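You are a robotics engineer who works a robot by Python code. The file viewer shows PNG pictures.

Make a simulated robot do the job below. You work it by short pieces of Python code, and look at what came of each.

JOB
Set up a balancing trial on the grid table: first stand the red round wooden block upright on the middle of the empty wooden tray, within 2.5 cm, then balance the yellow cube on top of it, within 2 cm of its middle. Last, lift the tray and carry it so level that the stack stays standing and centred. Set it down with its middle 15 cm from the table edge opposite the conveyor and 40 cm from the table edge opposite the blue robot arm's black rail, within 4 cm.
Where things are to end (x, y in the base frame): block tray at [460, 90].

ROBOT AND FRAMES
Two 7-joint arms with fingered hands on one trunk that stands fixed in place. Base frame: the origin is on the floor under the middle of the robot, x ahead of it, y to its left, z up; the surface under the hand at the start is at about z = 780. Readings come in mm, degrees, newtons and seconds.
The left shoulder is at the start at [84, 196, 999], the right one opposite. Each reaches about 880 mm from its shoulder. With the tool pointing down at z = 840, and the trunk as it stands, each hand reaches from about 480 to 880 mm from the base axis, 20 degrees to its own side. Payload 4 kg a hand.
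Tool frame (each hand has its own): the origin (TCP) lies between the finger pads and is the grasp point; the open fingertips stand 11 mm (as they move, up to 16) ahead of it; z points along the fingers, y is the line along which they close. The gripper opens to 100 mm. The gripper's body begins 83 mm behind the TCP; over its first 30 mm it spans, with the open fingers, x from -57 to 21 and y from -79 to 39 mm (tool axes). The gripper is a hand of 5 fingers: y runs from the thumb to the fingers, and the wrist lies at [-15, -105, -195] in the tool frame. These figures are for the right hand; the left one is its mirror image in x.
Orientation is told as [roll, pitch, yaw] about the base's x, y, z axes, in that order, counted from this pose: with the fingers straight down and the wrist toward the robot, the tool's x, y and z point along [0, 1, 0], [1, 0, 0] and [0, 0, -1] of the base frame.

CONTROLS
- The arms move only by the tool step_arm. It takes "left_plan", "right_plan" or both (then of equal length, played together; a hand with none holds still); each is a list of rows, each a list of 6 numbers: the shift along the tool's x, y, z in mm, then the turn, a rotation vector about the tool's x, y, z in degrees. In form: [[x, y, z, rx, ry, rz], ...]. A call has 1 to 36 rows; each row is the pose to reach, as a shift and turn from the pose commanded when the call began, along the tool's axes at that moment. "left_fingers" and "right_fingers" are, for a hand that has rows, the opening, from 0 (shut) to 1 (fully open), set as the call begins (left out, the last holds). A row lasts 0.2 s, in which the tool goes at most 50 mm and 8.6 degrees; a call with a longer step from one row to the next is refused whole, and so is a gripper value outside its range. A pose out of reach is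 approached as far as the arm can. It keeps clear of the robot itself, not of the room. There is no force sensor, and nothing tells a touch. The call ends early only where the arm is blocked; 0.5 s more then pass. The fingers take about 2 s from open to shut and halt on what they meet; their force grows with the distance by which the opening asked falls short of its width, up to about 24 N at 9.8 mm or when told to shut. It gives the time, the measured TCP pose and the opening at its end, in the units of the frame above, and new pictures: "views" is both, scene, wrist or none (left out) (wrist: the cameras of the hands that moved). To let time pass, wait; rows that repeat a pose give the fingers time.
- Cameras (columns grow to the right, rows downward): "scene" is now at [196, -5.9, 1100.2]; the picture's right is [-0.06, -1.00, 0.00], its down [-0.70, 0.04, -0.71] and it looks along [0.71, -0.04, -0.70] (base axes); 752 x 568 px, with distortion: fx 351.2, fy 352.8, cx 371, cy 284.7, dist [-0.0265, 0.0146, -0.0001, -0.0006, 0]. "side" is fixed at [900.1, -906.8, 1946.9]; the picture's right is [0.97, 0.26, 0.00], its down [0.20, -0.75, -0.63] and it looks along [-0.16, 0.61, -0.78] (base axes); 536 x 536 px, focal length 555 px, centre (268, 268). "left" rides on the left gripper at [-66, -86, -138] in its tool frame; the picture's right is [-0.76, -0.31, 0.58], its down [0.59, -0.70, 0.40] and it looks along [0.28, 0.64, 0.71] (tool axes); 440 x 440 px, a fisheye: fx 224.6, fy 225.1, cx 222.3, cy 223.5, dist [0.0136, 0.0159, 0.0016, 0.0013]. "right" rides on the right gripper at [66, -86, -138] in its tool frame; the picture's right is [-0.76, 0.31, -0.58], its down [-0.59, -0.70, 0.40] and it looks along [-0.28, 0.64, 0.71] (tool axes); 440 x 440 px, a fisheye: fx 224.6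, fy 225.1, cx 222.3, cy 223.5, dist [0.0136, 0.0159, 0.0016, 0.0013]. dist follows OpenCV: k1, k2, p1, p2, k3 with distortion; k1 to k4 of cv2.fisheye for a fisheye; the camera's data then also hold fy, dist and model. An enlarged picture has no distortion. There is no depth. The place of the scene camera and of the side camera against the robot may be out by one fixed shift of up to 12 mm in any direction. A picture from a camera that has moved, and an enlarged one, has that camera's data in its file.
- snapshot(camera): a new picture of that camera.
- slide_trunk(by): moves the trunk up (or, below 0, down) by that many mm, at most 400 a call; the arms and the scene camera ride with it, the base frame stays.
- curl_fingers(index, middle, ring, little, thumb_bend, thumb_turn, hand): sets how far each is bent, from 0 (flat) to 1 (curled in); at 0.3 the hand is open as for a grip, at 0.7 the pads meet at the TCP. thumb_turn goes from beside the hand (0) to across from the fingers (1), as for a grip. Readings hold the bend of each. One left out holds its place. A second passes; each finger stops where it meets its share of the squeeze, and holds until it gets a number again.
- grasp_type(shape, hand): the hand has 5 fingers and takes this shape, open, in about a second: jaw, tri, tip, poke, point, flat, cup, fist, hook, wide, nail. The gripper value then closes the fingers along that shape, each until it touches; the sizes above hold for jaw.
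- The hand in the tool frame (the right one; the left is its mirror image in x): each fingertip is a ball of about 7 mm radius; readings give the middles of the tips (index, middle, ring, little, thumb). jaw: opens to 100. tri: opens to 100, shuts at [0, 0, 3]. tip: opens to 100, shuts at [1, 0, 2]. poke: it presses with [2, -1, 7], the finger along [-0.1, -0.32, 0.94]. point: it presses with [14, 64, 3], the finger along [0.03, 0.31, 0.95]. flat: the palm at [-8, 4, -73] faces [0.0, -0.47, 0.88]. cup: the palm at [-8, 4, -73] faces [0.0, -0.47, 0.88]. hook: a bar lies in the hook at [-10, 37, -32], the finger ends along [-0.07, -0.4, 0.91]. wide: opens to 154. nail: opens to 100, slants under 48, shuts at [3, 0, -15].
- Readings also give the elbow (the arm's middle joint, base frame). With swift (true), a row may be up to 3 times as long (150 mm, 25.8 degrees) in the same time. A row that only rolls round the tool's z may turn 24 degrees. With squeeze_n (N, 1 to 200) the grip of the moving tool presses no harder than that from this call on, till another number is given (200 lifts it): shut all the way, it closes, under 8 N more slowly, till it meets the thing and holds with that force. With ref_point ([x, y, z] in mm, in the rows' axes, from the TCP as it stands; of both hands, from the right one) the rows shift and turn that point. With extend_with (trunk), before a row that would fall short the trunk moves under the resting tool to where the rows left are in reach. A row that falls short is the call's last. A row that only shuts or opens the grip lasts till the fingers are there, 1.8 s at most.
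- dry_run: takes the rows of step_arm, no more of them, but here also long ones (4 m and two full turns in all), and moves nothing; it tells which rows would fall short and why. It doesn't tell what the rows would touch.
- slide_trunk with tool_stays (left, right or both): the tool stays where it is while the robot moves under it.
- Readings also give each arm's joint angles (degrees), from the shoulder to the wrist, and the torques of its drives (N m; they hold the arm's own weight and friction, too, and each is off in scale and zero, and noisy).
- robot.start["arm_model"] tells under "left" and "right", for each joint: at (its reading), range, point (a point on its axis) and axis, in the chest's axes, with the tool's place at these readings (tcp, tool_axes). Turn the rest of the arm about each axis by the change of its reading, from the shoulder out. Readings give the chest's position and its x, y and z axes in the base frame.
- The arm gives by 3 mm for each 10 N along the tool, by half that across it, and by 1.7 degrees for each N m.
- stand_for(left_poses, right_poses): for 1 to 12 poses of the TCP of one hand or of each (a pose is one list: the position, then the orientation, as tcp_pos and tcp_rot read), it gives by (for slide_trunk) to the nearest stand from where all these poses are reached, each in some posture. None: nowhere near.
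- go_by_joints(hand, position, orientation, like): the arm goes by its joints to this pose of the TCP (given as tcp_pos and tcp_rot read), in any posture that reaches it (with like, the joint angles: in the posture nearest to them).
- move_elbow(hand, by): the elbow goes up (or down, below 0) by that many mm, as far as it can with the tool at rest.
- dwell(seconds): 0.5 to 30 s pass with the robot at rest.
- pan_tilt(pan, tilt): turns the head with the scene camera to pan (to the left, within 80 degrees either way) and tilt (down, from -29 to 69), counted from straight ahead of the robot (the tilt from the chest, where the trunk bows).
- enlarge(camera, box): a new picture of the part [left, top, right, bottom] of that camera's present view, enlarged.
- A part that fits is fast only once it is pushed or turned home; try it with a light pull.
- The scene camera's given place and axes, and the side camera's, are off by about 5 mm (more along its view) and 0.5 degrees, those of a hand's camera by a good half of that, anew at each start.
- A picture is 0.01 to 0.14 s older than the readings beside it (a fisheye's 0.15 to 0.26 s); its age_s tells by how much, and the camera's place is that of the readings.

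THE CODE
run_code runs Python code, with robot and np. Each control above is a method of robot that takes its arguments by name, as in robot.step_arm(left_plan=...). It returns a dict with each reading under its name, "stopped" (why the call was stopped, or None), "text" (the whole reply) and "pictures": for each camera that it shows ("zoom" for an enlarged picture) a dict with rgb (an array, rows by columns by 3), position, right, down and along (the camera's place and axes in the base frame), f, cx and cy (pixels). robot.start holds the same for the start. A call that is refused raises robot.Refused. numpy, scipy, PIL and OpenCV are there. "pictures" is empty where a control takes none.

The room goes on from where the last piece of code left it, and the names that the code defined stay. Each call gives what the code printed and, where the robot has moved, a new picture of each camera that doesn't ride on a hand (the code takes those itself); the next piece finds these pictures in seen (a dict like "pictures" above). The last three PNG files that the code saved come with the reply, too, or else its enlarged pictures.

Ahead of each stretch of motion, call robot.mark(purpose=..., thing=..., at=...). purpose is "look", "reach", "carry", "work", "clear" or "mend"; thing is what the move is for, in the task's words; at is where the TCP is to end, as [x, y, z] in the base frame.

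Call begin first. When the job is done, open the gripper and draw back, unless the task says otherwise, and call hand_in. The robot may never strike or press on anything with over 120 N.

Request:
begin()

```text
The code runs in /workdir/runs/start0.
time: 0.0
left_tcp_pos: [590.3, 149.7, 992.8]
left_tcp_rot: [0.1, 0.1, 0.0]
left_grip_width: 99.9
left_shape: jaw
left_bend: [0.3, 0.3, 0.3, 0.3, 0.3, 0.98]
left_fingertips: [[-6.5, 55.2, 0.5], [11.8, 57.6, 3.7], [27.8, 57.5, 0.6], [42.5, 52.9, -19.9], [-0.2, -58.4, 3.8]]
left_joint angles: [91.0, 32.5, -39.4, 106.4, 54.0, -115.2, 47.3]
left_joint torques: [16.89, 0.66, 6.22, 1.48, -0.59, 0.61, -0.02]
left_elbow: [380.8, 363.2, 963.3]
right_tcp_pos: [531.7, -329.3, 993.2]
right_tcp_rot: [0.0, 0.0, 0.0]
right_grip_width: 99.9
right_shape: jaw
right_bend: [0.3, 0.3, 0.3, 0.3, 0.3, 0.98]
right_fingertips: [[5.8, 55.1, 0.3], [-10.9, 57.3, 3.2], [-28.3, 56.2, -0.2], [-43.2, 52.9, -20.9], [0.2, -58.5, 3.1]]
right_joint angles: [79.2, 58.4, -22.2, 112.5, 68.1, -110.0, 32.7]
right_joint torques: [9.72, 5.57, 6.39, 0.69, -0.26, 0.67, 0.25]
right_elbow: [266.8, -481.9, 947.7]
trunk travel left (down, up): [-200.0, 547.0]
chest position: [65.6, -0.6, 1002.7]
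chest axes: [[0.9765, -0.0002, -0.2155], [0.0002, 1.0, 0.0001], [0.2155, -0.0001, 0.9765]]
head pan, tilt: [-3.5, 44.4]
at 0 s; pictures: scene, side
```

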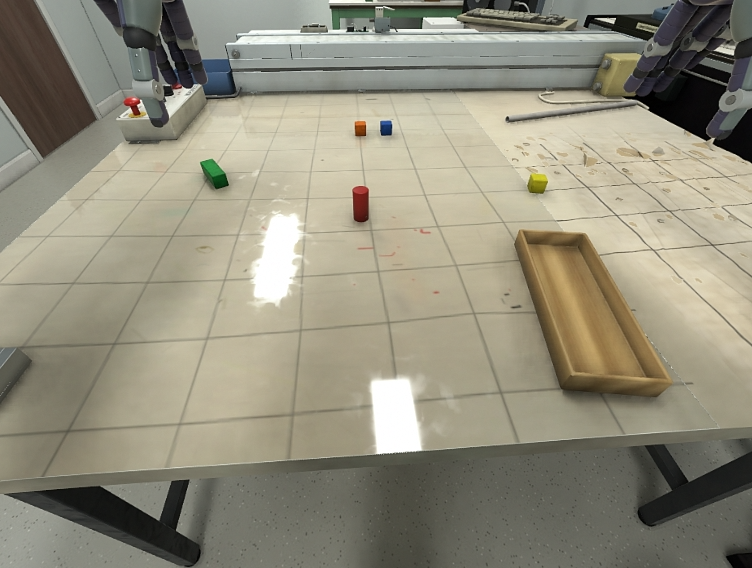

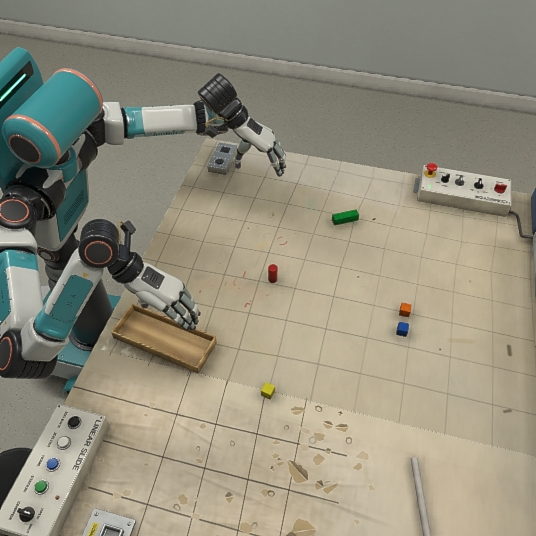

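```python
import cv2, json
from PIL import Image
S=robot.start
print(S.keys())
for k,p in S['pictures'].items():
    print(k,{a:(b if a!='rgb' else b.shape) for a,b in p.items()})
print(json.dumps(S['arm_model'],default=lambda x:np.asarray(x).tolist()))
z1=robot.enlarge(camera='scene',box=[490,200,700,410])
print({a:(b if a!='rgb' else b.shape) for a,b in z1['pictures']['zoom'].items()})
z2=robot.enlarge(camera='scene',box=[325,170,395,240])
z3=robot.enlarge(camera='scene',box=[505,150,575,220])
```

```text
dict_keys(['stopped', 'text', 'time', 'left_tcp_pos', 'left_tcp_rot', 'left_grip_width', 'left_shape', 'left_bend', 'left_fingertips', 'left_joint angles', 'left_joint torques', 'left_elbow', 'right_tcp_pos', 'right_tcp_rot', 'right_grip_width', 'right_shape', 'right_bend', 'right_fingertips', 'right_joint angles', 'right_joint torques', 'right_elbow', 'trunk travel left (down, up)', 'chest position', 'chest axes', 'head pan, tilt', 'pictures', 'arm_model'])
scene {'position': array([ 196. ,   -5.9, 1100.2]), 'right': array([-0.0617, -0.9981,  0.    ]), 'down': array([-0.6992,  0.0433, -0.7136]), 'along': array([ 0.7122, -0.044 , -0.7005]), 'f': 351.2, 'cx': 371.0, 'cy': 284.7, 'fy': 352.8, 'dist': array([-0.0265,  0.0146, -0.0001, -0.0006,  0.    ]), 'model': 'radial', 'age_s': 0.035, 'rgb': (568, 752, 3)}
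right {'position': array([ 444.4, -261.5, 1132.3]), 'right': array([ 0.3077, -0.7572,  0.5762]), 'down': array([-0.7033, -0.5889, -0.3981]), 'along': array([ 0.6408, -0.2827, -0.7137]), 'f': 224.6, 'cx': 222.3, 'cy': 223.5, 'fy': 225.1, 'dist': array([0.0136, 0.0159, 0.0016, 0.0013]), 'model': 'fisheye', 'age_s': 0.175, 'rgb': (440, 440, 3)}
left {'position': array([ 503.6,   85.3, 1131.3]), 'right': array([-0.3049, -0.7569, -0.578 ]), 'down': array([-0.7043,  0.5878, -0.3982]), 'along': array([ 0.6411,  0.2857, -0.7123]), 'f': 224.6, 'cx': 222.3, 'cy': 223.5, 'fy': 225.1, 'dist': array([0.0136, 0.0159, 0.0016, 0.0013]), 'model': 'fisheye', 'age_s': 0.213, 'rgb': (440, 440, 3)}
side {'position': array([ 900.1, -906.8, 1946.9]), 'right': array([0.9662, 0.2576, 0.    ]), 'down': array([ 0.1997, -0.749 , -0.6317]), 'along': array([-0.1628,  0.6104, -0.7752]), 'f': 555.2, 'cx': 268.0, 'cy': 268.0, 'age_s': 0.044, 'rgb': (536, 536, 3)}
{"left": {"at": [90.96, 32.54, -39.38, 106.42, 53.97, -115.17, 47.29], "range": [[-66.0, 170.0], [-23.0, 147.0], [-147.0, 147.0], [2.0, 144.0], [-164.0, 164.0], [-115.0, 115.0], [-172.0, 172.0]], "point": [[19.5, 125.3, 0.2], [19.5, 196.2, 0.2], [106.2, 251.6, 1.7], [318.7, 364.6, 28.9], [353.9, 308.3, 111.3], [370.3, 165.0, 271.3], [412.1, 165.0, 235.6]], "axis": [[0.0, -1.0, 0.0001], [-0.0172, 0.0001, 0.9999], [-0.8429, -0.5379, -0.0144], [0.4266, -0.6517, -0.6271], [-0.0763, 0.665, -0.7429], [-0.4778, -0.6784, -0.5581], [-0.7596, -0.0001, 0.6504]], "slides": [false, false, false, false, false, false, false], "tcp": [515.0, 150.0, 103.6], "tool_axes": [[-0.0002, 1.0, -0.0001], [0.9766, 0.0002, 0.2152], [0.2152, -0.0001, -0.9766]]}, "right": {"at": [79.19, 58.4, -22.16, 112.5, 68.08, -109.98, 32.72], "range": [[-66.0, 170.0], [-23.0, 147.0], [-147.0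, 147.0], [2.0, 144.0], [-164.0, 164.0], [-115.0, 115.0], [-172.0, 172.0]], "point": [[19.5, -125.2, 0.2], [19.5, -196.1, 0.2], [72.5, -283.8, -9.8], [211.0, -482.4, -7.5], [257.0, -452.5, 83.0], [311.8, -343.0, 260.2], [353.6, -343.0, 224.4]], "axis": [[0.0, -1.0, 0.0001], [-0.187, -0.0001, -0.9824], [0.5148, -0.8517, -0.098], [-0.7043, -0.4853, 0.5181], [0.2547, 0.5085, 0.8225], [0.3518, -0.841, 0.411], [0.7595, -0.0001, -0.6505]], "slides": [false, false, false, false, false, false, false], "tcp": [456.5, -328.0, 92.4], "tool_axes": [[-0.0002, 1.0, -0.0005], [0.9766, 0.0003, 0.2151], [0.2151, -0.0004, -0.9766]]}}
{'position': array([ 196. ,   -5.9, 1100.2]), 'right': array([-0.0617, -0.9981,  0.    ]), 'down': array([-0.6992,  0.0433, -0.7136]), 'along': array([ 0.7122, -0.044 , -0.7005]), 'f': 940.3, 'cx': -230.6, 'cy': 228.6, 'age_s': 0.035, 'rgb': (567, 752, 3)}
at 0 s; pictures: 002_zoom.png, 003_zoom.png, 004_zoom.png
```

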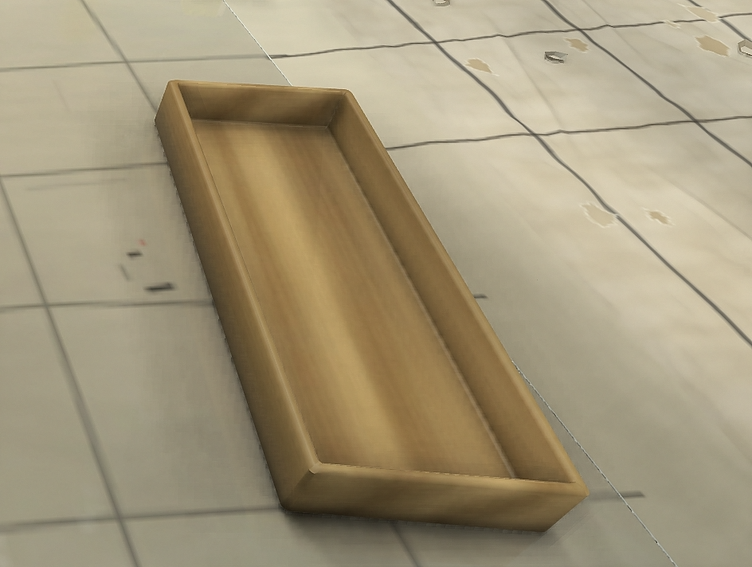

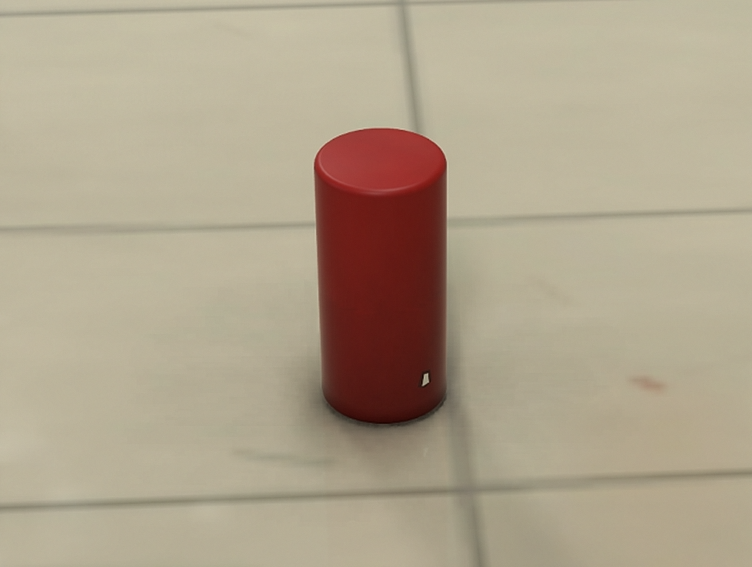

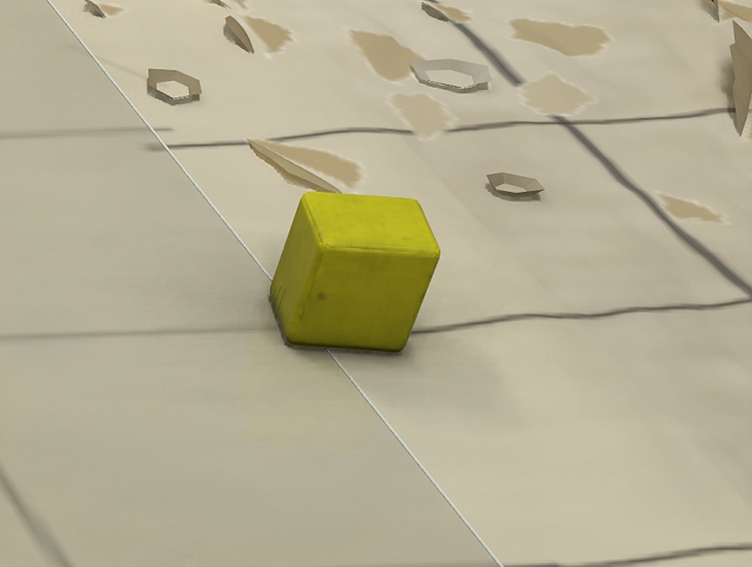

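```python
Z={'tray':z1['pictures']['zoom'],'red':z2['pictures']['zoom'],'yel':z3['pictures']['zoom']}
s1=robot.enlarge(camera='side',box=[100,280,230,390])['pictures']['zoom']
s2=robot.enlarge(camera='side',box=[243,243,303,303])['pictures']['zoom']
s3=robot.enlarge(camera='side',box=[238,360,298,420])['pictures']['zoom']
def ray(p,u,v):
    fy=p.get('fy',p['f'])
    if 'dist' in p and p.get('dist') is not None:
        K=np.array([[p['f'],0,p['cx']],[0,fy,p['cy']],[0,0,1.]])
        pt=np.array([[[u,v]]],float)
        if p['model']=='fisheye':
            x,y=cv2.fisheye.undistortPoints(pt,K,np.array(p['dist'],float))[0,0]
        else:
            x,y=cv2.undistortPoints(pt,K,np.array(p['dist'],float))[0,0]
    else:
        x=(u-p['cx'])/p['f'];y=(v-p['cy'])/fy
    d=x*np.array(p['right'])+y*np.array(p['down'])+np.array(p['along'])
    return np.array(p['position'],float),d/np.linalg.norm(d)
def onz(p,u,v,z):
    o,d=ray(p,u,v);return o+d*(z-o[2])/d[2]
def tri(*obs):
    A=np.zeros((3,3));b=np.zeros(3);rs=[]
    for p,u,v in obs:
        o,d=ray(p,u,v);M=np.eye(3)-np.outer(d,d);A+=M;b+=M@o;rs.append((o,M))
    X=np.linalg.solve(A,b)
    return X,[round(float(np.linalg.norm(M@(X-o))),1) for o,M in rs]
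def proj(p,X):
    X=np.atleast_2d(np.array(X,float))-np.array(p['position'])
    C=np.stack([X@np.array(p['right']),X@np.array(p['down']),X@np.array(p['along'])],1)
    fy=p.get('fy',p['f'])
    K=np.array([[p['f'],0,p['cx']],[0,fy,p['cy']],[0,0,1.]])
    if p.get('dist') is not None:
        if p['model']=='fisheye':
            return cv2.fisheye.projectPoints(C[None],np.zeros(3),np.zeros(3),K,np.array(p['dist'],float))[0][0]
        return cv2.projectPoints(C,np.zeros(3),np.zeros(3),K,np.array(p['dist'],float))[0][:,0]
    return np.stack([C[:,0]/C[:,2]*p['f']+p['cx'],C[:,1]/C[:,2]*fy+p['cy']],1)
np.set_printoptions(precision=1,suppress=True)
print(s1['rgb'].shape,s2['rgb'].shape)
```

```text
(536, 536, 3) (536, 536, 3)
at 0 s; pictures: 005_zoom.png, 006_zoom.png, 007_zoom.png
```

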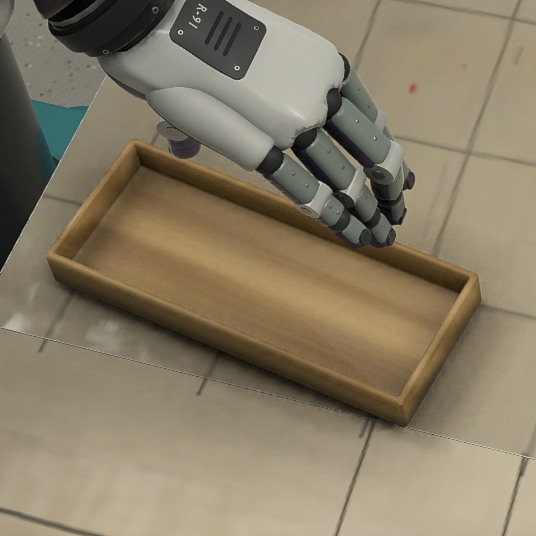

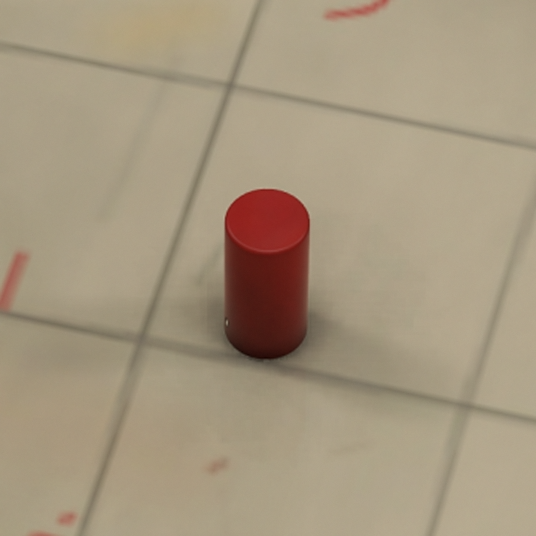

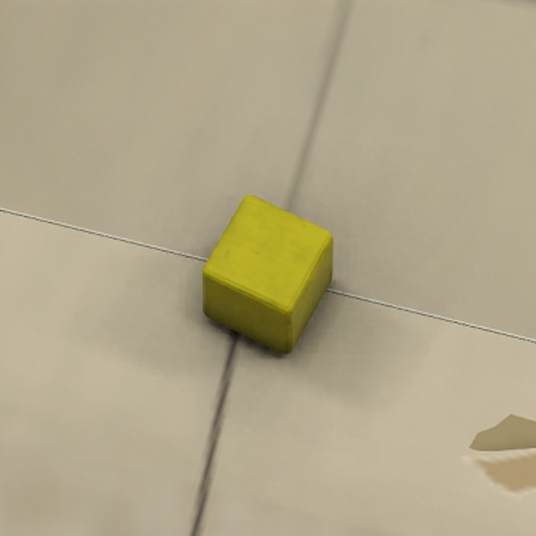

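```python
T=Z['tray'];R=Z['red'];Y=Z['yel']
print('tray far-left top',tri((T,170,81),(s1,479,273)))
print('tray far-right top',tri((T,350,90),(s1,403,404)))
print('tray near-left top',tri((T,311,471),(s1,134,140)))
print('tray near-right top',tri((T,587,490),(s1,47,258)))
print('tray near-right bot',tri((T,547,531),(s1,55,282)))
print('tray far-left bot',tri((T,155,122),(s1,481,299)))
print('red top',tri((R,380,160),(s2,267,220)))
print('red bot',tri((R,384,393),(s2,266,329)))
print('grid',tri((R,468,490),(s2,143,340)),tri((R,430,219),(s2,466,403)))
print('yel top',tri((Y,303,192),(s3,332,233)),tri((Y,418,198),(s3,291,310)),tri((Y,441,253),(s3,203,270)),tri((Y,322,249),(s3,247,194)))
print('yel top b',tri((Y,303,192),(s3,332,233)))
for nm,(u,v) in dict(a=(287,347),b=(404,352),c=(269,296)).items(): print(nm,onz(Y,u,v,780))
for nm,(u,v) in dict(a=(283,510),b=(547,531),c=(155,122)).items(): print(nm,onz(T,u,v,780))
print(onz(R,384,393,780))
Image.fromarray(np.hstack([S['pictures']['left']['rgb'],S['pictures']['right']['rgb']])).resize((1760,880)).save('w.png')
```

```text
tray far-left top (array([ 594.4, -244.7,  805.2]), [0.4, 0.4])
tray far-right top (array([ 580.7, -337.1,  804.9]), [0.9, 0.9])
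tray near-left top (array([ 361. , -208.6,  805.6]), [0.4, 0.4])
tray near-right top (array([ 347. , -300.7,  806.3]), [0.9, 0.9])
tray near-right bot (array([ 345.8, -301. ,  779.8]), [0.7, 0.7])
tray far-left bot (array([ 594.2, -245.1,  777.5]), [0.9, 0.9])
red top (array([677.4, -20.5, 828.5]), [1.0, 1.0])
red bot (array([677.5, -20.2, 776.7]), [1.1, 1.1])
grid (array([643.1, -34.7, 777.4]), [0.7, 0.7]) (array([741.8, -32.8, 777.8]), [1.0, 1.0])
yel top (array([ 765.3, -332.5,  801.1]), [2.0, 2.0]) (array([ 760.6, -356.4,  801.5]), [1.6, 1.6]) (array([ 736.3, -351.3,  801.2]), [1.7, 1.7]) (array([ 741.4, -327.3,  800.2]), [1.8, 1.8])
yel top b (array([ 765.3, -332.5,  801.1]), [2.0, 2.0])
a [ 737.3 -322.9  780. ]
b [ 733.6 -347.9  780. ]
c [ 759.7 -327.5  780. ]
a [ 360.4 -207.8  780. ]
b [ 346.2 -300.4  780. ]
c [ 591.9 -242.7  780. ]
[673.8 -19.3 780. ]
at 0 s; pictures: w.png
```

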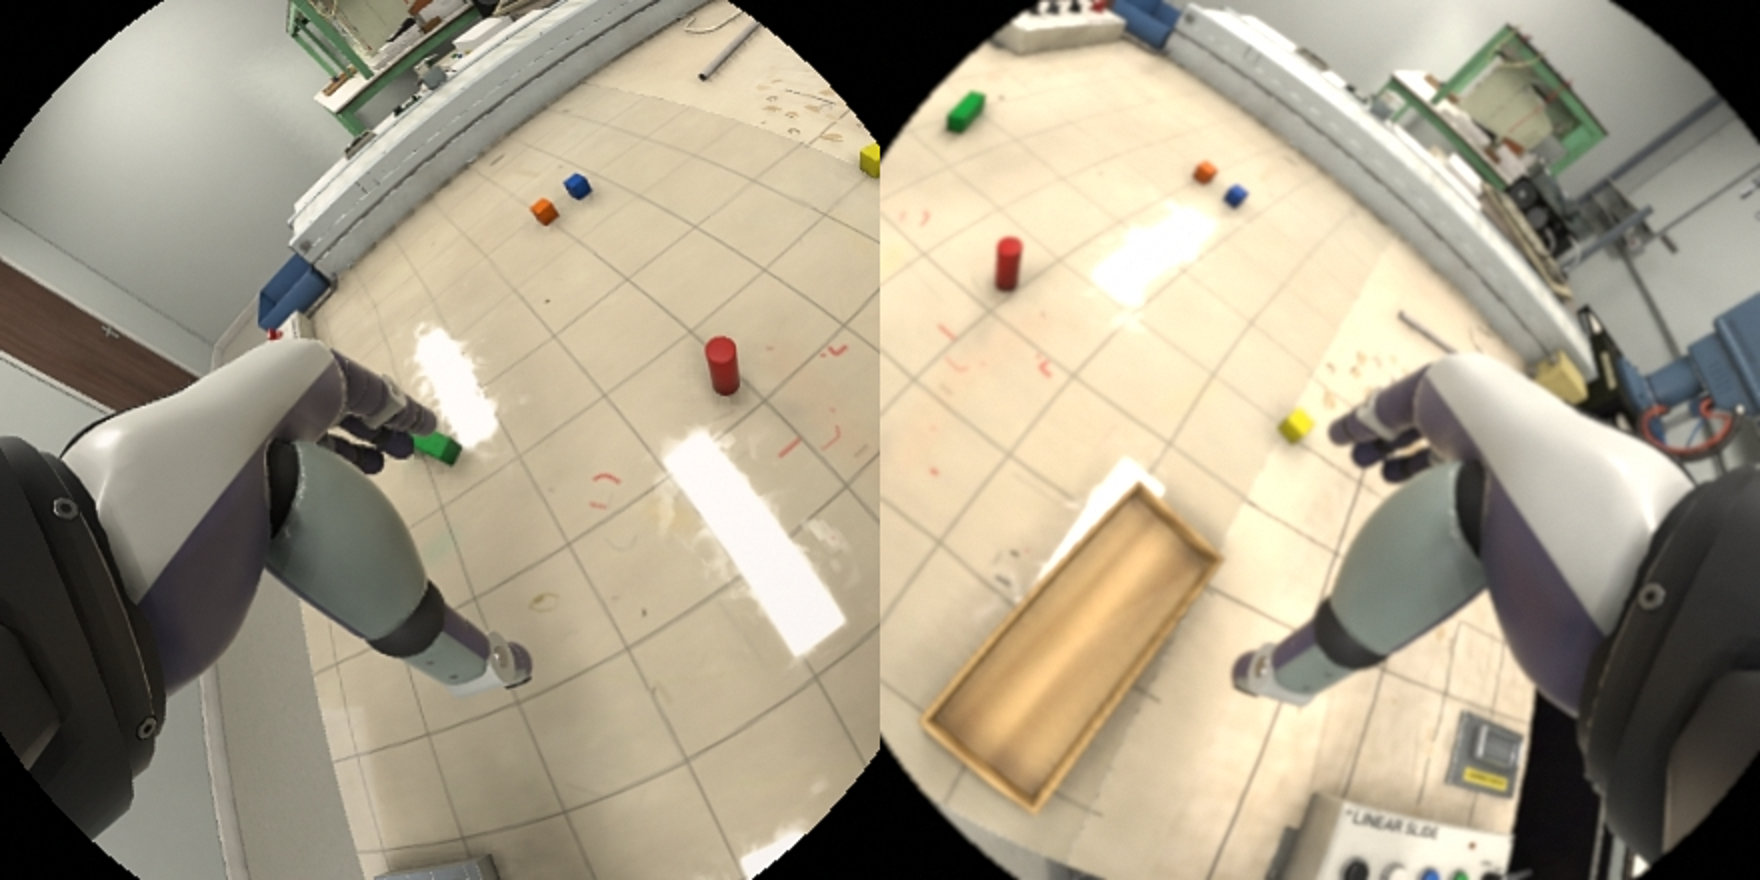

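```python
rr=robot.enlarge(camera='right',box=[34,102,94,162])['pictures']['zoom']
lr=robot.enlarge(camera='left',box=[331,152,391,212])['pictures']['zoom']
ry=robot.enlarge(camera='right',box=[178,183,238,243])['pictures']['zoom']
rt=robot.enlarge(camera='right',box=[10,230,190,410])['pictures']['zoom']
for p in (rr,lr,ry,rt): print({a:(b if a!='rgb' else b.shape) for a,b in p.items()})
Image.fromarray(np.hstack([rr['rgb'],lr['rgb']])).save('a.png')
Image.fromarray(np.hstack([ry['rgb'],rt['rgb']])).save('b.png')
```

```text
{'position': array([ 444.4, -261.5, 1132.3]), 'right': array([ 0.3, -0.8,  0.6]), 'down': array([-0.7, -0.6, -0.4]), 'along': array([ 0.6, -0.3, -0.7]), 'f': 773.5, 'cx': 946.6, 'cy': 645.6, 'age_s': 0.175, 'rgb': (440, 440, 3)}
{'position': array([ 503.6,   85.3, 1131.3]), 'right': array([-0.3, -0.8, -0.6]), 'down': array([-0.7,  0.6, -0.4]), 'along': array([ 0.6,  0.3, -0.7]), 'f': 1024.5, 'cx': -536.8, 'cy': 454.6, 'age_s': 0.213, 'rgb': (440, 440, 3)}
{'position': array([ 444.4, -261.5, 1132.3]), 'right': array([ 0.3, -0.8,  0.6]), 'down': array([-0.7, -0.6, -0.4]), 'along': array([ 0.6, -0.3, -0.7]), 'f': 1614.2, 'cx': 325.9, 'cy': 297.2, 'age_s': 0.175, 'rgb': (440, 440, 3)}
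{'position': array([ 444.4, -261.5, 1132.3]), 'right': array([ 0.3, -0.8,  0.6]), 'down': array([-0.7, -0.6, -0.4]), 'along': array([ 0.6, -0.3, -0.7]), 'f': 208.0, 'cx': 445.9, 'cy': -6.3, 'age_s': 0.175, 'rgb': (440, 440, 3)}
at 0 s; pictures: a.png, b.png
```

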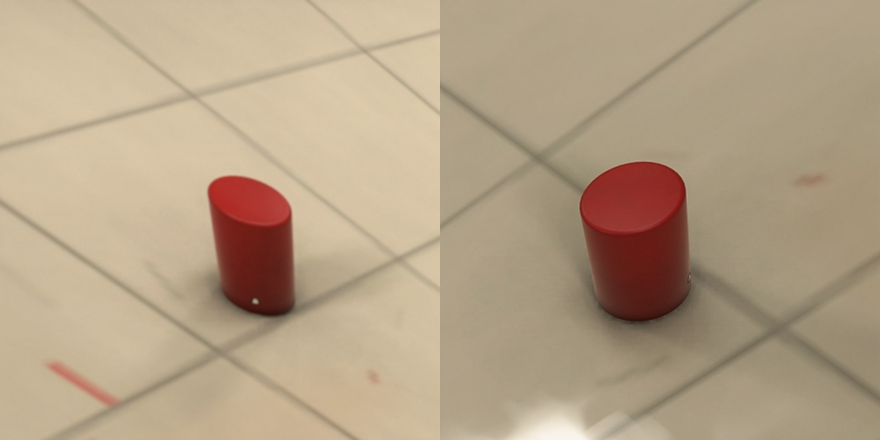

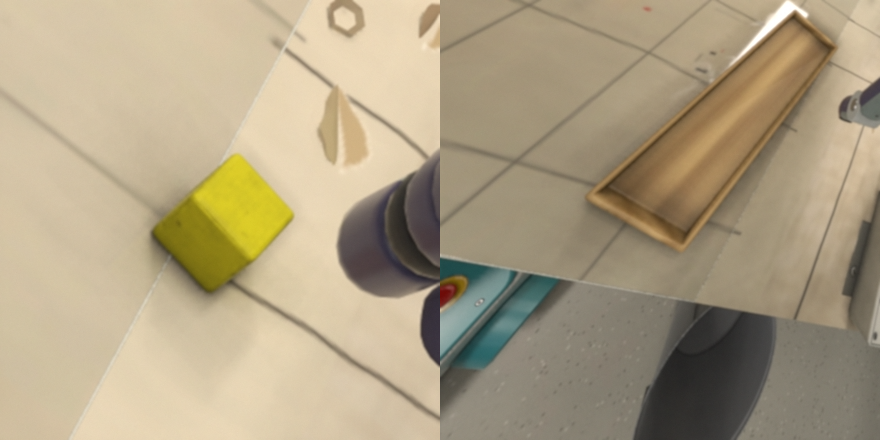

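```python
print('red top hands',tri((rr,250,200),(lr,193,197)))
print('red top all',tri((rr,250,200),(lr,193,197),(R,380,160),(s2,267,220)))
print('grid hands',tri((rr,219,352),(lr,339,332)),tri((rr,400,260),(lr,102,158)))
print('grid', tri((rr,194,96),(lr,102,158)))
for z in (778,780,782):
    print(z,'grid1',onz(rr,219,352,z),onz(lr,339,332,z),onz(R,468,490,z),onz(s2,143,340,z))
print('grid2',onz(rr,194,96,780),onz(rr,400,260,780),onz(lr,102,158,780))
for uv in [(237,153),(294,215),(250,258),(193,193)]: print('yel',onz(ry,*uv,804))
for uv in [(152,232),(210,292)]: print('yelb',onz(ry,*uv,780))
for uv in [(358,12),(398,46),(146,197),(242,249)]: print('tray',onz(rt,*uv,806))
```

```text
red top hands (array([682.1, -34.5, 824.4]), [1.4, 1.4])
red top all (array([679.3, -27.9, 828.9]), [8.4, 5.0, 8.2, 4.8])
grid hands (array([647. , -48.4, 771.9]), [0.7, 0.7]) (array([748. , -48.1, 772.1]), [1.1, 1.1])
grid (array([686. , -15.7, 855.4]), [5.2, 5.2])
778 grid1 [642.7 -52.  778. ] [645.3 -46.3 778. ] [643.  -34.1 778. ] [643. -36. 778.]
780 grid1 [641.6 -53.2 780. ] [644.5 -45.6 780. ] [640.2 -33.9 780. ] [643.5 -37.4 780. ]
782 grid1 [640.5 -54.4 782. ] [643.7 -44.8 782. ] [637.4 -33.7 782. ] [643.9 -38.9 782. ]
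grid2 [743.3  48.5 780. ] [740. -53. 780.] [743.9 -45.5 780. ]
yel [ 762.  -348.6  804. ]
yel [ 756.7 -372.2  804. ]
yel [ 733.3 -366.   804. ]
yel [ 739.4 -342.9  804. ]
yelb [ 739.4 -343.7  780. ]
yelb [ 734.6 -367.3  780. ]
tray [ 592.  -266.3  806. ]
tray [ 579.9 -349.9  806. ]
tray [ 361.7 -222.1  806. ]
tray [ 347.6 -310.1  806. ]
at 0 s; pictures: none, as the robot has not moved
```

```python
from scipy.spatial.transform import Rotation as Rot
R0=np.array([[0,1,0],[1,0,0],[0,0,-1.]]).T
def Rm(rpy): return Rot.from_euler('xyz',rpy,degrees=True).as_matrix()@R0
def rpy_of(Rx): return Rot.from_matrix(Rx@R0.T).as_euler('xyz',degrees=True)
def tips(r,h):
    return np.array(r[h+'_tcp_pos'])+np.array(r[h+'_fingertips'])@Rm(r[h+'_tcp_rot']).T
def overlay(p,pts,rad=7,col=(0,255,0),shift=(0,0,0),img=None):
    im=p['rgb'].copy() if img is None else img
    for X in pts:
        X=np.array(X)+np.array(shift)
        uv=proj(p,X)[0]; d=(X-p['position'])@p['along']
        if d>0 and np.all(np.abs(uv)<5000):
            c=(int(round(uv[0]*8)),int(round(uv[1]*8)))
            cv2.circle(im,c,int(8*rad*p['f']/d),col,1,cv2.LINE_AA,3); cv2.circle(im,c,8,col,-1,cv2.LINE_AA,3)
    return im
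tl=tips(S,'left');tr_=tips(S,'right')
print(proj(S['pictures']['scene'],tl),proj(S['pictures']['scene'],tr_),proj(S['pictures']['side'],tl),proj(S['pictures']['side'],tr_))
a=robot.enlarge(camera='scene',box=[100,30,240,140])['pictures']['zoom']
b=robot.enlarge(camera='scene',box=[612,45,752,150])['pictures']['zoom']
c=robot.enlarge(camera='side',box=[222,120,302,200])['pictures']['zoom']
d=robot.enlarge(camera='side',box=[130,270,210,350])['pictures']['zoom']
CAL=dict(a=a,b=b,c=c,d=d)
Image.fromarray(np.hstack([overlay(a,tl),overlay(b,tr_)])).save('a.png')
Image.fromarray(np.hstack([overlay(c,tl),overlay(d,tr_)])).save('b.png')
e=robot.enlarge(camera='right',box=[150,180,330,360])['pictures']['zoom']
f=robot.enlarge(camera='left',box=[110,180,290,360])['pictures']['zoom']
Image.fromarray(np.hstack([overlay(f,tl),overlay(e,tr_)])).resize((1760,880)).save('c.png')
```

```text
[[213.1  77.5]
 [198.1  80.5]
 [182.6  77.7]
 [160.   57.4]
 [173.7 117. ]] [[647.1  85.2]
 [659.3  87.4]
 [677.7  83.7]
 [707.2  61.1]
 [738.3 128.4]] [[277.6 176.6]
 [280.2 173.1]
 [281.7 168.2]
 [281.5 158.2]
 [235.9 168.4]] [[194.2 318. ]
 [192.6 325.5]
 [189.  331.5]
 [183.7 331.6]
 [142.2 309.2]]
at 0 s; pictures: a.png, b.png, c.png
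```

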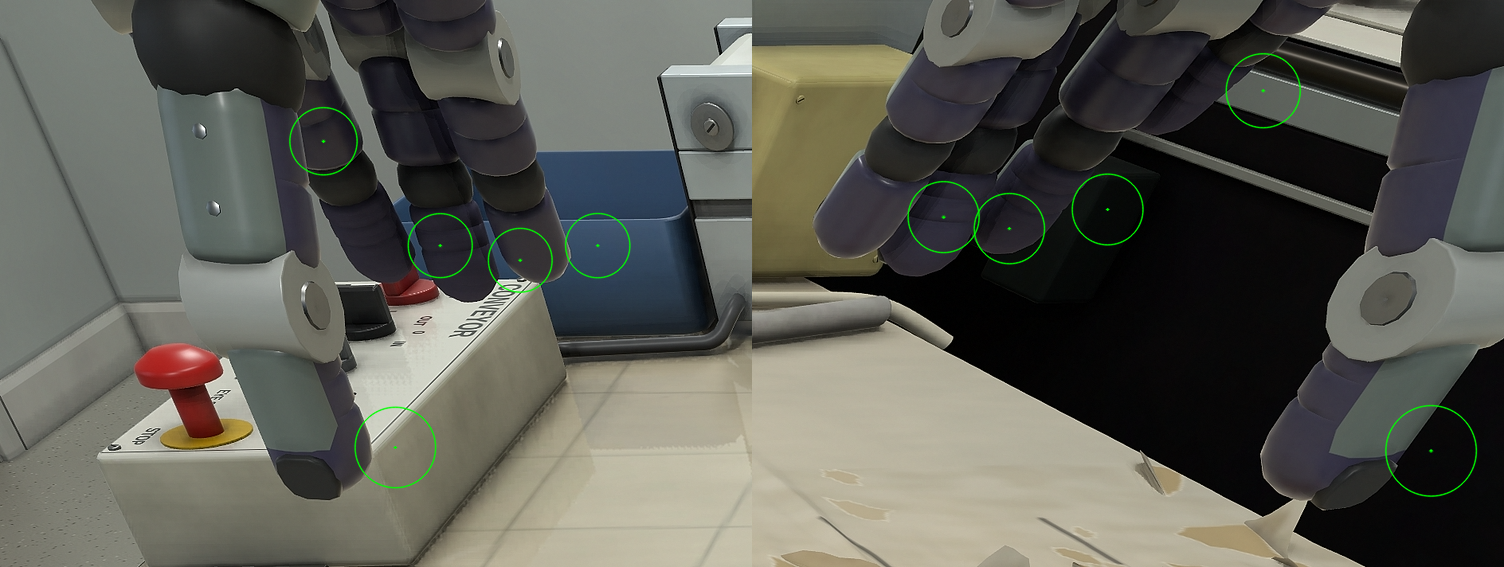

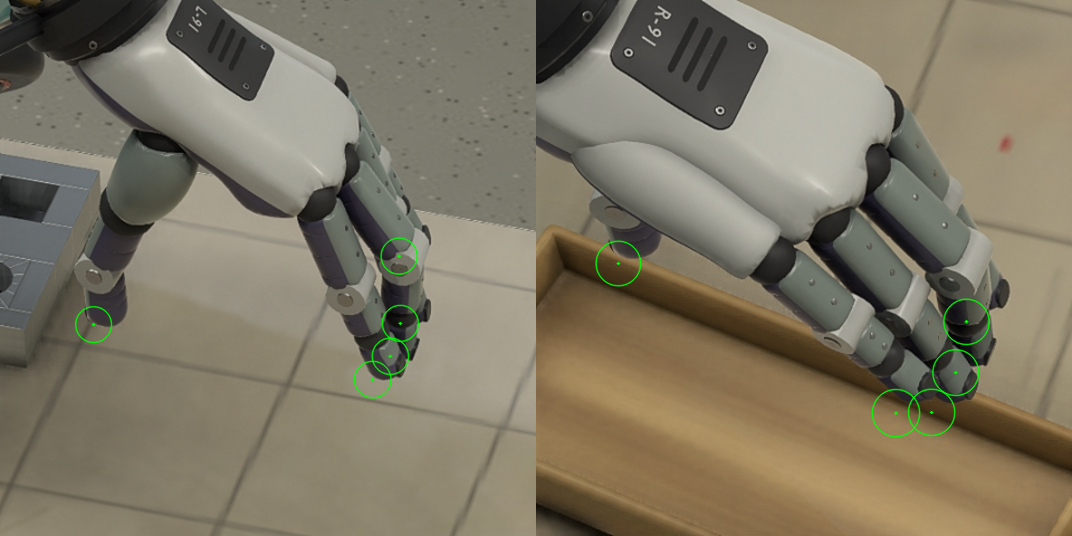

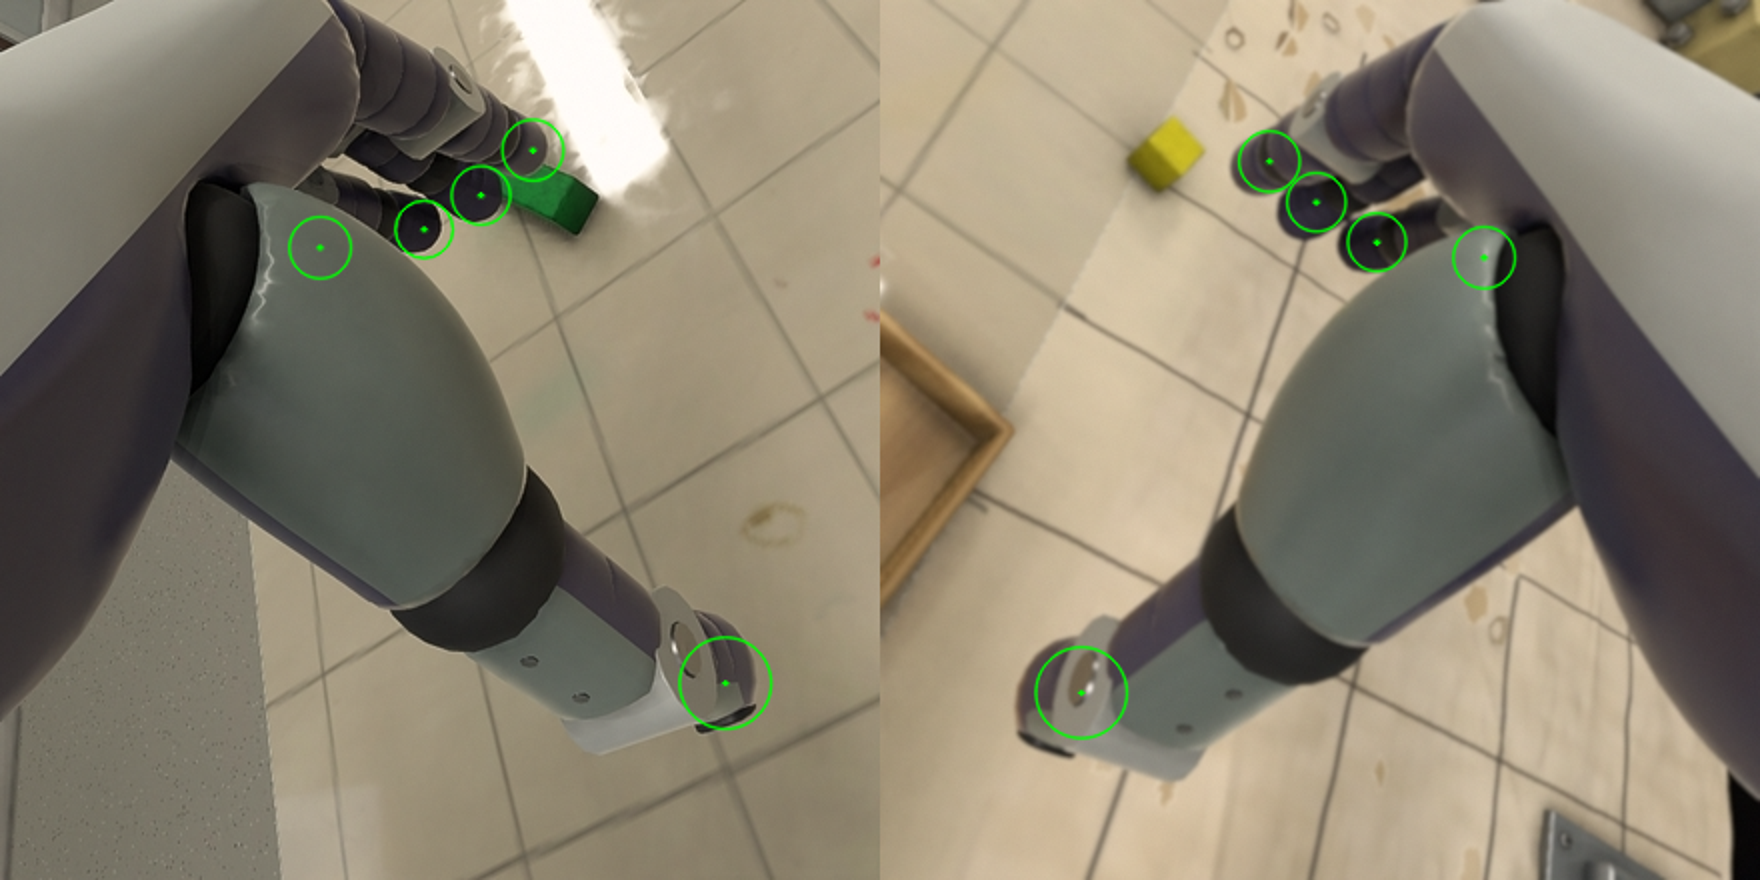

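```python
from scipy.optimize import least_squares
def corr(p,c):
    # c: 6-vector, shift and small turn in the camera's own axes
    A=np.stack([p['right'],p['down'],p['along']],1)
    U,_,Vt=np.linalg.svd(A);A=U@Vt
    A2=A@Rot.from_rotvec(np.radians(c[3:])).as_matrix()
    q=dict(p);q['position']=np.array(p['position'])+A@c[:3];q['right'],q['down'],q['along']=A2.T
    return q
cams=['scene','side','left','right']
ties={
 'tFL':[('scene',T,170,81),('side',s1,479,273),('right',rt,358,12)],
 'tFR':[('scene',T,350,90),('side',s1,403,404),('right',rt,398,46)],
 'tNL':[('scene',T,311,471),('side',s1,134,140),('right',rt,146,197)],
 'tNR':[('scene',T,587,490),('side',s1,47,258),('right',rt,242,249)],
 'redtop':[('scene',R,380,160),('side',s2,267,220),('right',rr,250,200),('left',lr,193,197)],
 'g1':[('scene',R,468,490),('side',s2,143,340),('right',rr,219,352),('left',lr,339,332)],
 'g2':[('side',s2,466,403),('right',rr,400,260),('left',lr,102,158)],
 'g3':[('side',s2,230,86),('right',rr,194,96)][:0],
 'yFL':[('scene',Y,303,192),('side',s3,332,233),('right',ry,237,153)],
 'yFR':[('scene',Y,418,198),('side',s3,291,310),('right',ry,294,215)],
 'yNR':[('scene',Y,441,253),('side',s3,203,270),('right',ry,250,258)],
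 'yNL':[('scene',Y,322,249),('side',s3,247,194),('right',ry,193,193)],
 'tNRb':[('scene',T,547,531),('side',s1,55,282)],
 'tFLb':[('scene',T,155,122),('side',s1,481,299)],
}
ties={k:v for k,v in ties.items() if v}
ctrl=[('scene',a,533,247,tl[0]),('scene',a,457,265,tl[1]),('scene',a,374,247,tl[2]),('scene',a,326,455,tl[4]),
 ('scene',b,98,222,tr_[0]),('scene',b,165,240,tr_[1]),('scene',b,260,218,tr_[2]),('scene',b,558,455,tr_[4]),
 ('side',c,106,309,tl[4]),('side',c,385,362,tl[0]),('side',d,99,240,tr_[4]),('side',d,414,380,tr_[2]),
 ('left',f,525/2,75,tl[0]),('left',f,238,98.5,tl[1]),('left',f,208,114,tl[2]),('left',f,713/2,336,tl[4]),
 ('right',e,383/2,81.5,tr_[0]),('right',e,429/2,103.5,tr_[1]),('right',e,489/2,121,tr_[2]),('right',e,91,345,tr_[4])]
names=list(ties)
def rres(p,u,v,X):
    o,dv=ray(p,u,v);w=X-o;return w-dv*(w@dv)
def resid(x):
    C={k:x[6*i:6*i+6] for i,k in enumerate(cams)};sh=x[24:27];zt=x[27];P=x[28:].reshape(-1,3);r=[]
    for k in cams:
        if k in('scene','side'):
            p=S['pictures'][k];A=np.stack([p['right'],p['down'],p['along']],1)
            r+=list((C[k][:3]-A.T@sh)/np.array([3,3,5]))+list(C[k][3:]/0.35)
        else: r+=list(C[k][:3]/np.array([1.7,1.7,2.7]))+list(C[k][3:]/0.25)
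    r+=list(sh/8)+[(zt-780)/3]
    for n,X in zip(names,P):
        for k,p,u,v in ties[n]:
            r+=list(rres(corr(p,C[k]),u,v,X)/(1.2 if p is rt else 0.6))
        if n in('g1','g2'): r.append((X[2]-zt)/0.2)
        if n in('tNRb','tFLb'): r.append((X[2]-zt-0.7)/0.7)
    tz=[P[names.index(n)][2] for n in('tFL','tFR','tNL','tNR')];r+=list((np.array(tz)-np.mean(tz))/0.5)
    for k,p,u,v,X in ctrl: r+=list(rres(corr(p,C[k]),u,v,X)/1.3)
    return np.array(r)
x0=np.concatenate([np.zeros(27),[780]]+[tri(*[(p,u,v) for k,p,u,v in ties[n]])[0] for n in names])
sol=least_squares(resid,x0,loss='soft_l1')
x=sol.x;CC={k:x[6*i:6*i+6] for i,k in enumerate(cams)}
np.set_printoptions(precision=2,suppress=True)
print(CC,x[24:28],np.sqrt(np.mean(sol.fun**2)))
PT={n:X for n,X in zip(names,x[28:].reshape(-1,3))}
for n in names: print(n,PT[n],[round(float(np.linalg.norm(rres(corr(p,CC[k]),u,v,PT[n]))),1) for k,p,u,v in ties[n]])
print([round(float(np.linalg.norm(rres(corr(p,CC[k]),u,v,X))),1) for k,p,u,v,X in ctrl])
```

```text
{'scene': array([10.18,  1.35, -1.39,  0.23,  0.46,  0.21]), 'side': array([-2.87,  6.51, -9.37, -0.07, -0.07,  0.07]), 'left': array([ 0.9 , -0.04, -2.5 , -0.06,  0.27,  0.15]), 'right': array([ 2.47, -0.5 , -4.13,  0.06, -0.28, -0.07])} [ -1.2   -9.56   0.56 779.7 ] 0.5971013789181177
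tFL [ 592.27 -258.94  807.01] [0.4, 1.1, 6.4]
tFR [ 578.35 -350.87  806.94] [0.6, 0.3, 1.4]
tNL [ 358.43 -220.99  806.76] [0.2, 0.2, 0.4]
tNR [ 344.02 -312.93  807.  ] [0.2, 0.3, 2.5]
redtop [676.19 -34.87 830.9 ] [0.3, 0.3, 0.2, 0.6]
g1 [641.42 -48.75 779.66] [0.2, 0.2, 0.1, 0.4]
g2 [740.53 -48.19 779.75] [0.8, 0.4, 0.2]
yFL [ 763.14 -347.72  804.24] [0.5, 0.3, 0.1]
yFR [ 758.13 -371.5   804.52] [0.2, 0.3, 0.5]
yNR [ 734.1  -365.98  804.21] [0.2, 0.3, 0.5]
yNL [ 739.62 -342.31  803.59] [0.4, 0.5, 1.0]
tNRb [ 342.81 -313.53  780.55] [0.1, 0.1]
tFLb [ 592.05 -259.03  779.91] [0.3, 0.2]
[0.8, 0.2, 0.8, 0.9, 1.1, 0.7, 0.7, 1.0, 0.7, 0.7, 1.7, 0.9, 0.3, 1.1, 0.3, 0.1, 0.4, 0.7, 0.5, 2.0]
at 0 s; pictures: none, as the robot has not moved
```

```python
def zoom(cam,box):
    return corr(robot.enlarge(camera=cam,box=[int(v) for v in box])['pictures']['zoom'],CC[cam])
def snap(cam):
    return corr(robot.snapshot(camera=cam)['pictures'][cam],CC[cam])
t1=zoom('scene',[510,220,600,280]);t2=zoom('scene',[550,345,680,410]);t3=zoom('side',[108,298,158,348]);t4=zoom('side',[175,325,225,375])
Image.fromarray(np.hstack([t1['rgb'],t2['rgb']])).save('a.png')
Image.fromarray(np.hstack([t3['rgb'],t4['rgb']])).save('b.png')
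sc=corr(S['pictures']['scene'],CC['scene']);sd=corr(S['pictures']['side'],CC['side'])
print('near edge',onz(sc,100,476,780),onz(sc,400,454,780),onz(sc,700,431,780))
print('left edge',onz(sd,210,140,780),onz(sd,400,166,780),onz(sc,30,228,780))
Rc=corr(R,CC['scene']);o,d1=ray(Rc,314,165);o,d2=ray(Rc,447,163);print('cyl dia',np.linalg.norm(d1-d2)*np.linalg.norm(PT['redtop']-o))
print(t1['rgb'].shape,t2['rgb'].shape)
```

```text
near edge [306.92 204.2  780.  ] [307.83 -50.51 780.  ] [ 307.73 -330.98  780.  ]
left edge [323.91 483.53 780.  ] [952.45 513.41 780.  ] [684.62 487.55 780.  ]
cyl dia 24.960467252365554
(567, 752, 3) (567, 752, 3)
at 0 s; pictures: a.png, b.png
```

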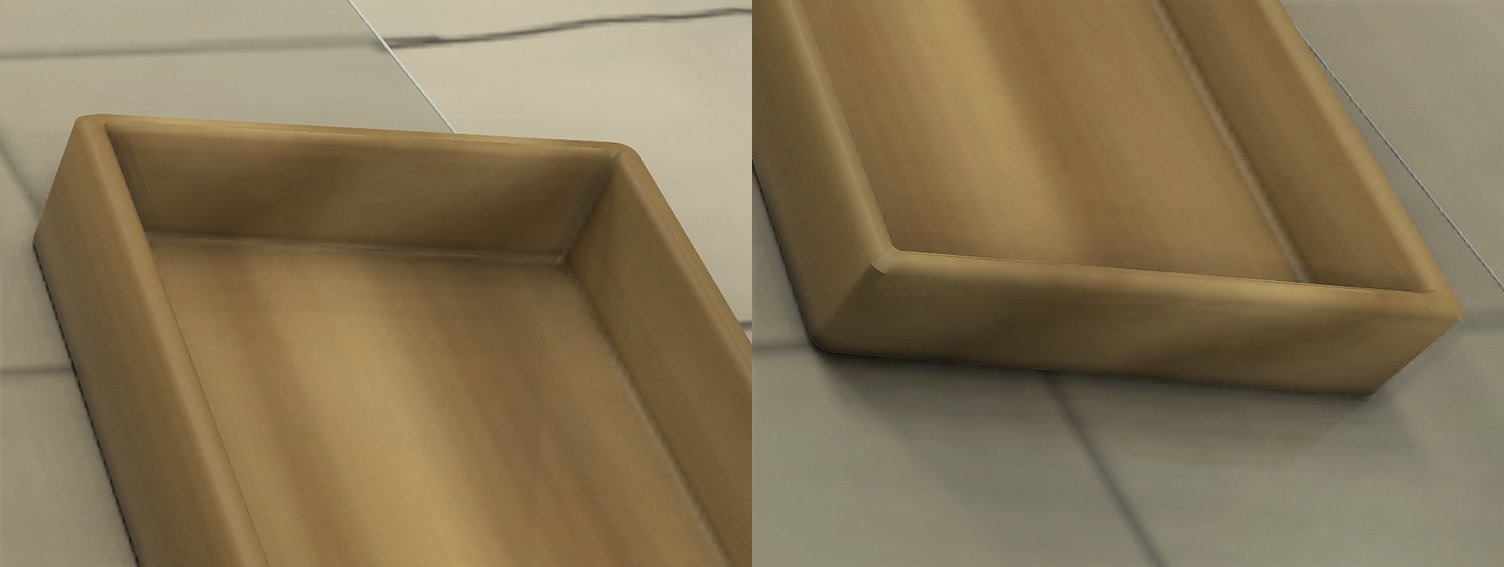

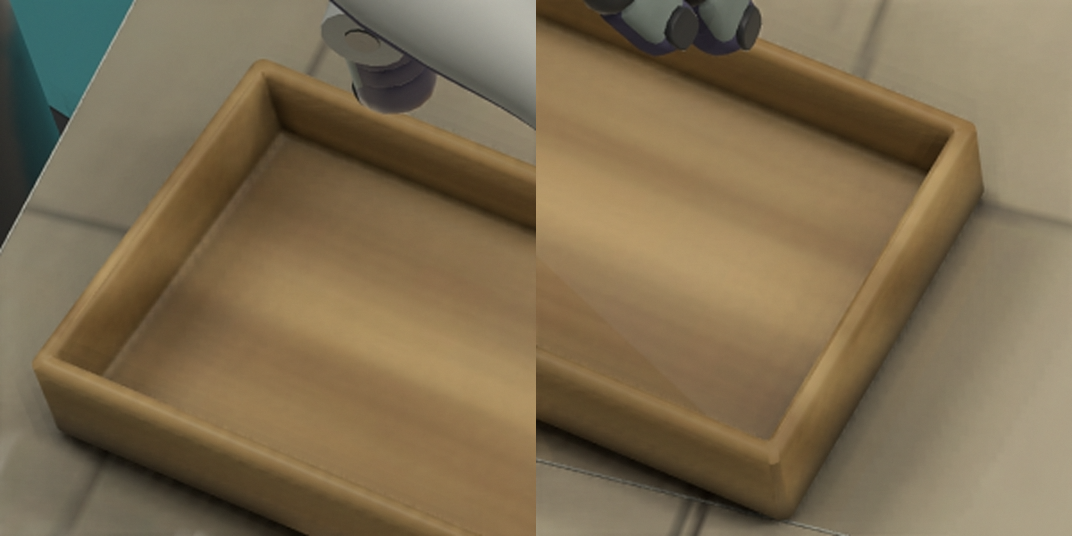

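```python
def vert_z(p,u,v,xy):
    o,dv=ray(p,u,v);t=((np.array(xy)-o[:2])@dv[:2])/(dv[:2]@dv[:2]);X=o+t*dv;return X
ti=tri((t1,617,153),(t4,771-536,438));print(ti, vert_z(t1,564,263,ti[0][:2]))
ti2=tri((t2,894-752,249),(t3,269,76));print(ti2, vert_z(t3,280,133,ti2[0][:2]))
print(tri((t1,105,124),(t4,954-536,131)),tri((t2,1436-752,291),(t3,55,358)))
print('outer bottoms',onz(t1,33,244,781),onz(t2,813-752,344,781),onz(t2,1370-752,395,780.5),onz(t4,788-536,517,780.5),onz(t4,984-536,190,781),onz(t3,58,428,781))
# arm model
AM=S['arm_model']
def chest(r): return np.array(r['chest position']),np.array(r['chest axes']).T
def fk(h,q,r=S,full=False):
    m=AM[h];Rr=np.eye(3);t=np.zeros(3);pts=[]
    for i in range(7):
        ax=np.array(m['axis'][i]);ax=ax/np.linalg.norm(ax);pt=np.array(m['point'][i])
        pts.append(Rr@pt+t)
        Ri=Rot.from_rotvec(ax*np.radians(q[i]-m['at'][i])).as_matrix()
        t=t+Rr@(pt-Ri@pt);Rr=Rr@Ri
    cp,cA=chest(r)
    P=cp+cA@(Rr@np.array(m['tcp'])+t);Rx=cA@Rr@np.array(m['tool_axes']).T
    if full: return P,Rx,np.array([cp+cA@p for p in pts])
    return P,Rx
def ik(h,P,Rx,q0,r=S,w=0.02):
    rg=np.array(AM[h]['range'])
    def fn(q):
        p,Rq=fk(h,q,r);return np.concatenate([p-P,3*np.degrees(Rot.from_matrix(Rq@Rx.T).as_rotvec()),w*(q-q0)])
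    s=least_squares(fn,np.clip(q0,rg[:,0]+1,rg[:,1]-1),bounds=(rg[:,0],rg[:,1]));return s.x,np.linalg.norm(s.fun[:6])
print(fk('right',S['right_joint angles'])[0],fk('left',S['left_joint angles'],full=True))
def rows_for(r,h,poses):
    P0=np.array(r[h+'_tcp_pos']);Rc=Rm(r[h+'_tcp_rot'])
    return [list(map(float,np.concatenate([Rc.T@(np.array(P)-P0),np.degrees(Rot.from_matrix(Rc.T@Rx).as_rotvec())]))) for P,Rx in poses]
dr=robot.dry_run(right_plan=rows_for(S,'right',[([676,-35,880],Rm([0,0,20])),([676,-35,818],Rm([0,0,20])),([676,-35,870],Rm([0,0,20])),([468,-286,870],Rm([0,0,0])),([468,-286,823],Rm([0,0,0])),([468,-286,890],Rm([0,0,0])),([749,-357,860],Rm([0,0,-12])),([749,-357,796],Rm([0,0,-12])),([468,-286,900],Rm([0,0,-12])),([468,-286,850],Rm([0,0,-12]))]))
print(dr['text'])
```

```text
(array([ 574.95, -346.46,  807.71]), [0.2, 0.2]) [ 574.39 -347.11  784.13]
(array([ 361.43, -224.7 ,  807.4 ]), [0.5, 0.5]) [ 360.5  -225.42  784.95]
(array([ 588.81, -262.09,  807.64]), [0.2, 0.2]) (array([ 346.86, -309.84,  808.38]), [0.3, 0.3])
outer bottoms [ 589.87 -257.41  781.  ] [ 358.52 -220.18  781.  ] [ 342.7  -312.74  780.5 ] [ 577.49 -350.23  780.5 ] [ 593.06 -260.16  781.  ] [ 342.61 -312.41  781.  ]
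[ 531.14 -328.63  994.32] (array([590.74, 148.98, 993.05]), array([[ 0.,  1., -0.],
       [ 1., -0.,  0.],
       [ 0., -0., -1.]]), array([[  84.71,  124.7 ,  998.71],
       [  84.72,  195.6 ,  998.71],
       [ 169.77,  250.92,  981.55],
       [ 383.25,  363.72,  962.46],
       [ 435.33,  307.37, 1035.34],
       [ 485.68,  164.02, 1188.04],
       [ 518.78,  164.  , 1144.15]]))
every row is in reach
right fingertips at the last pose, as now bent (base frame): [[522.0, -290.0, 852.0], [520.0, -307.0, 848.0], [517.0, -324.0, 852.0], [510.0, -338.0, 873.0], [410.0, -273.0, 849.0]]
at 0 s; pictures: scene, side
```

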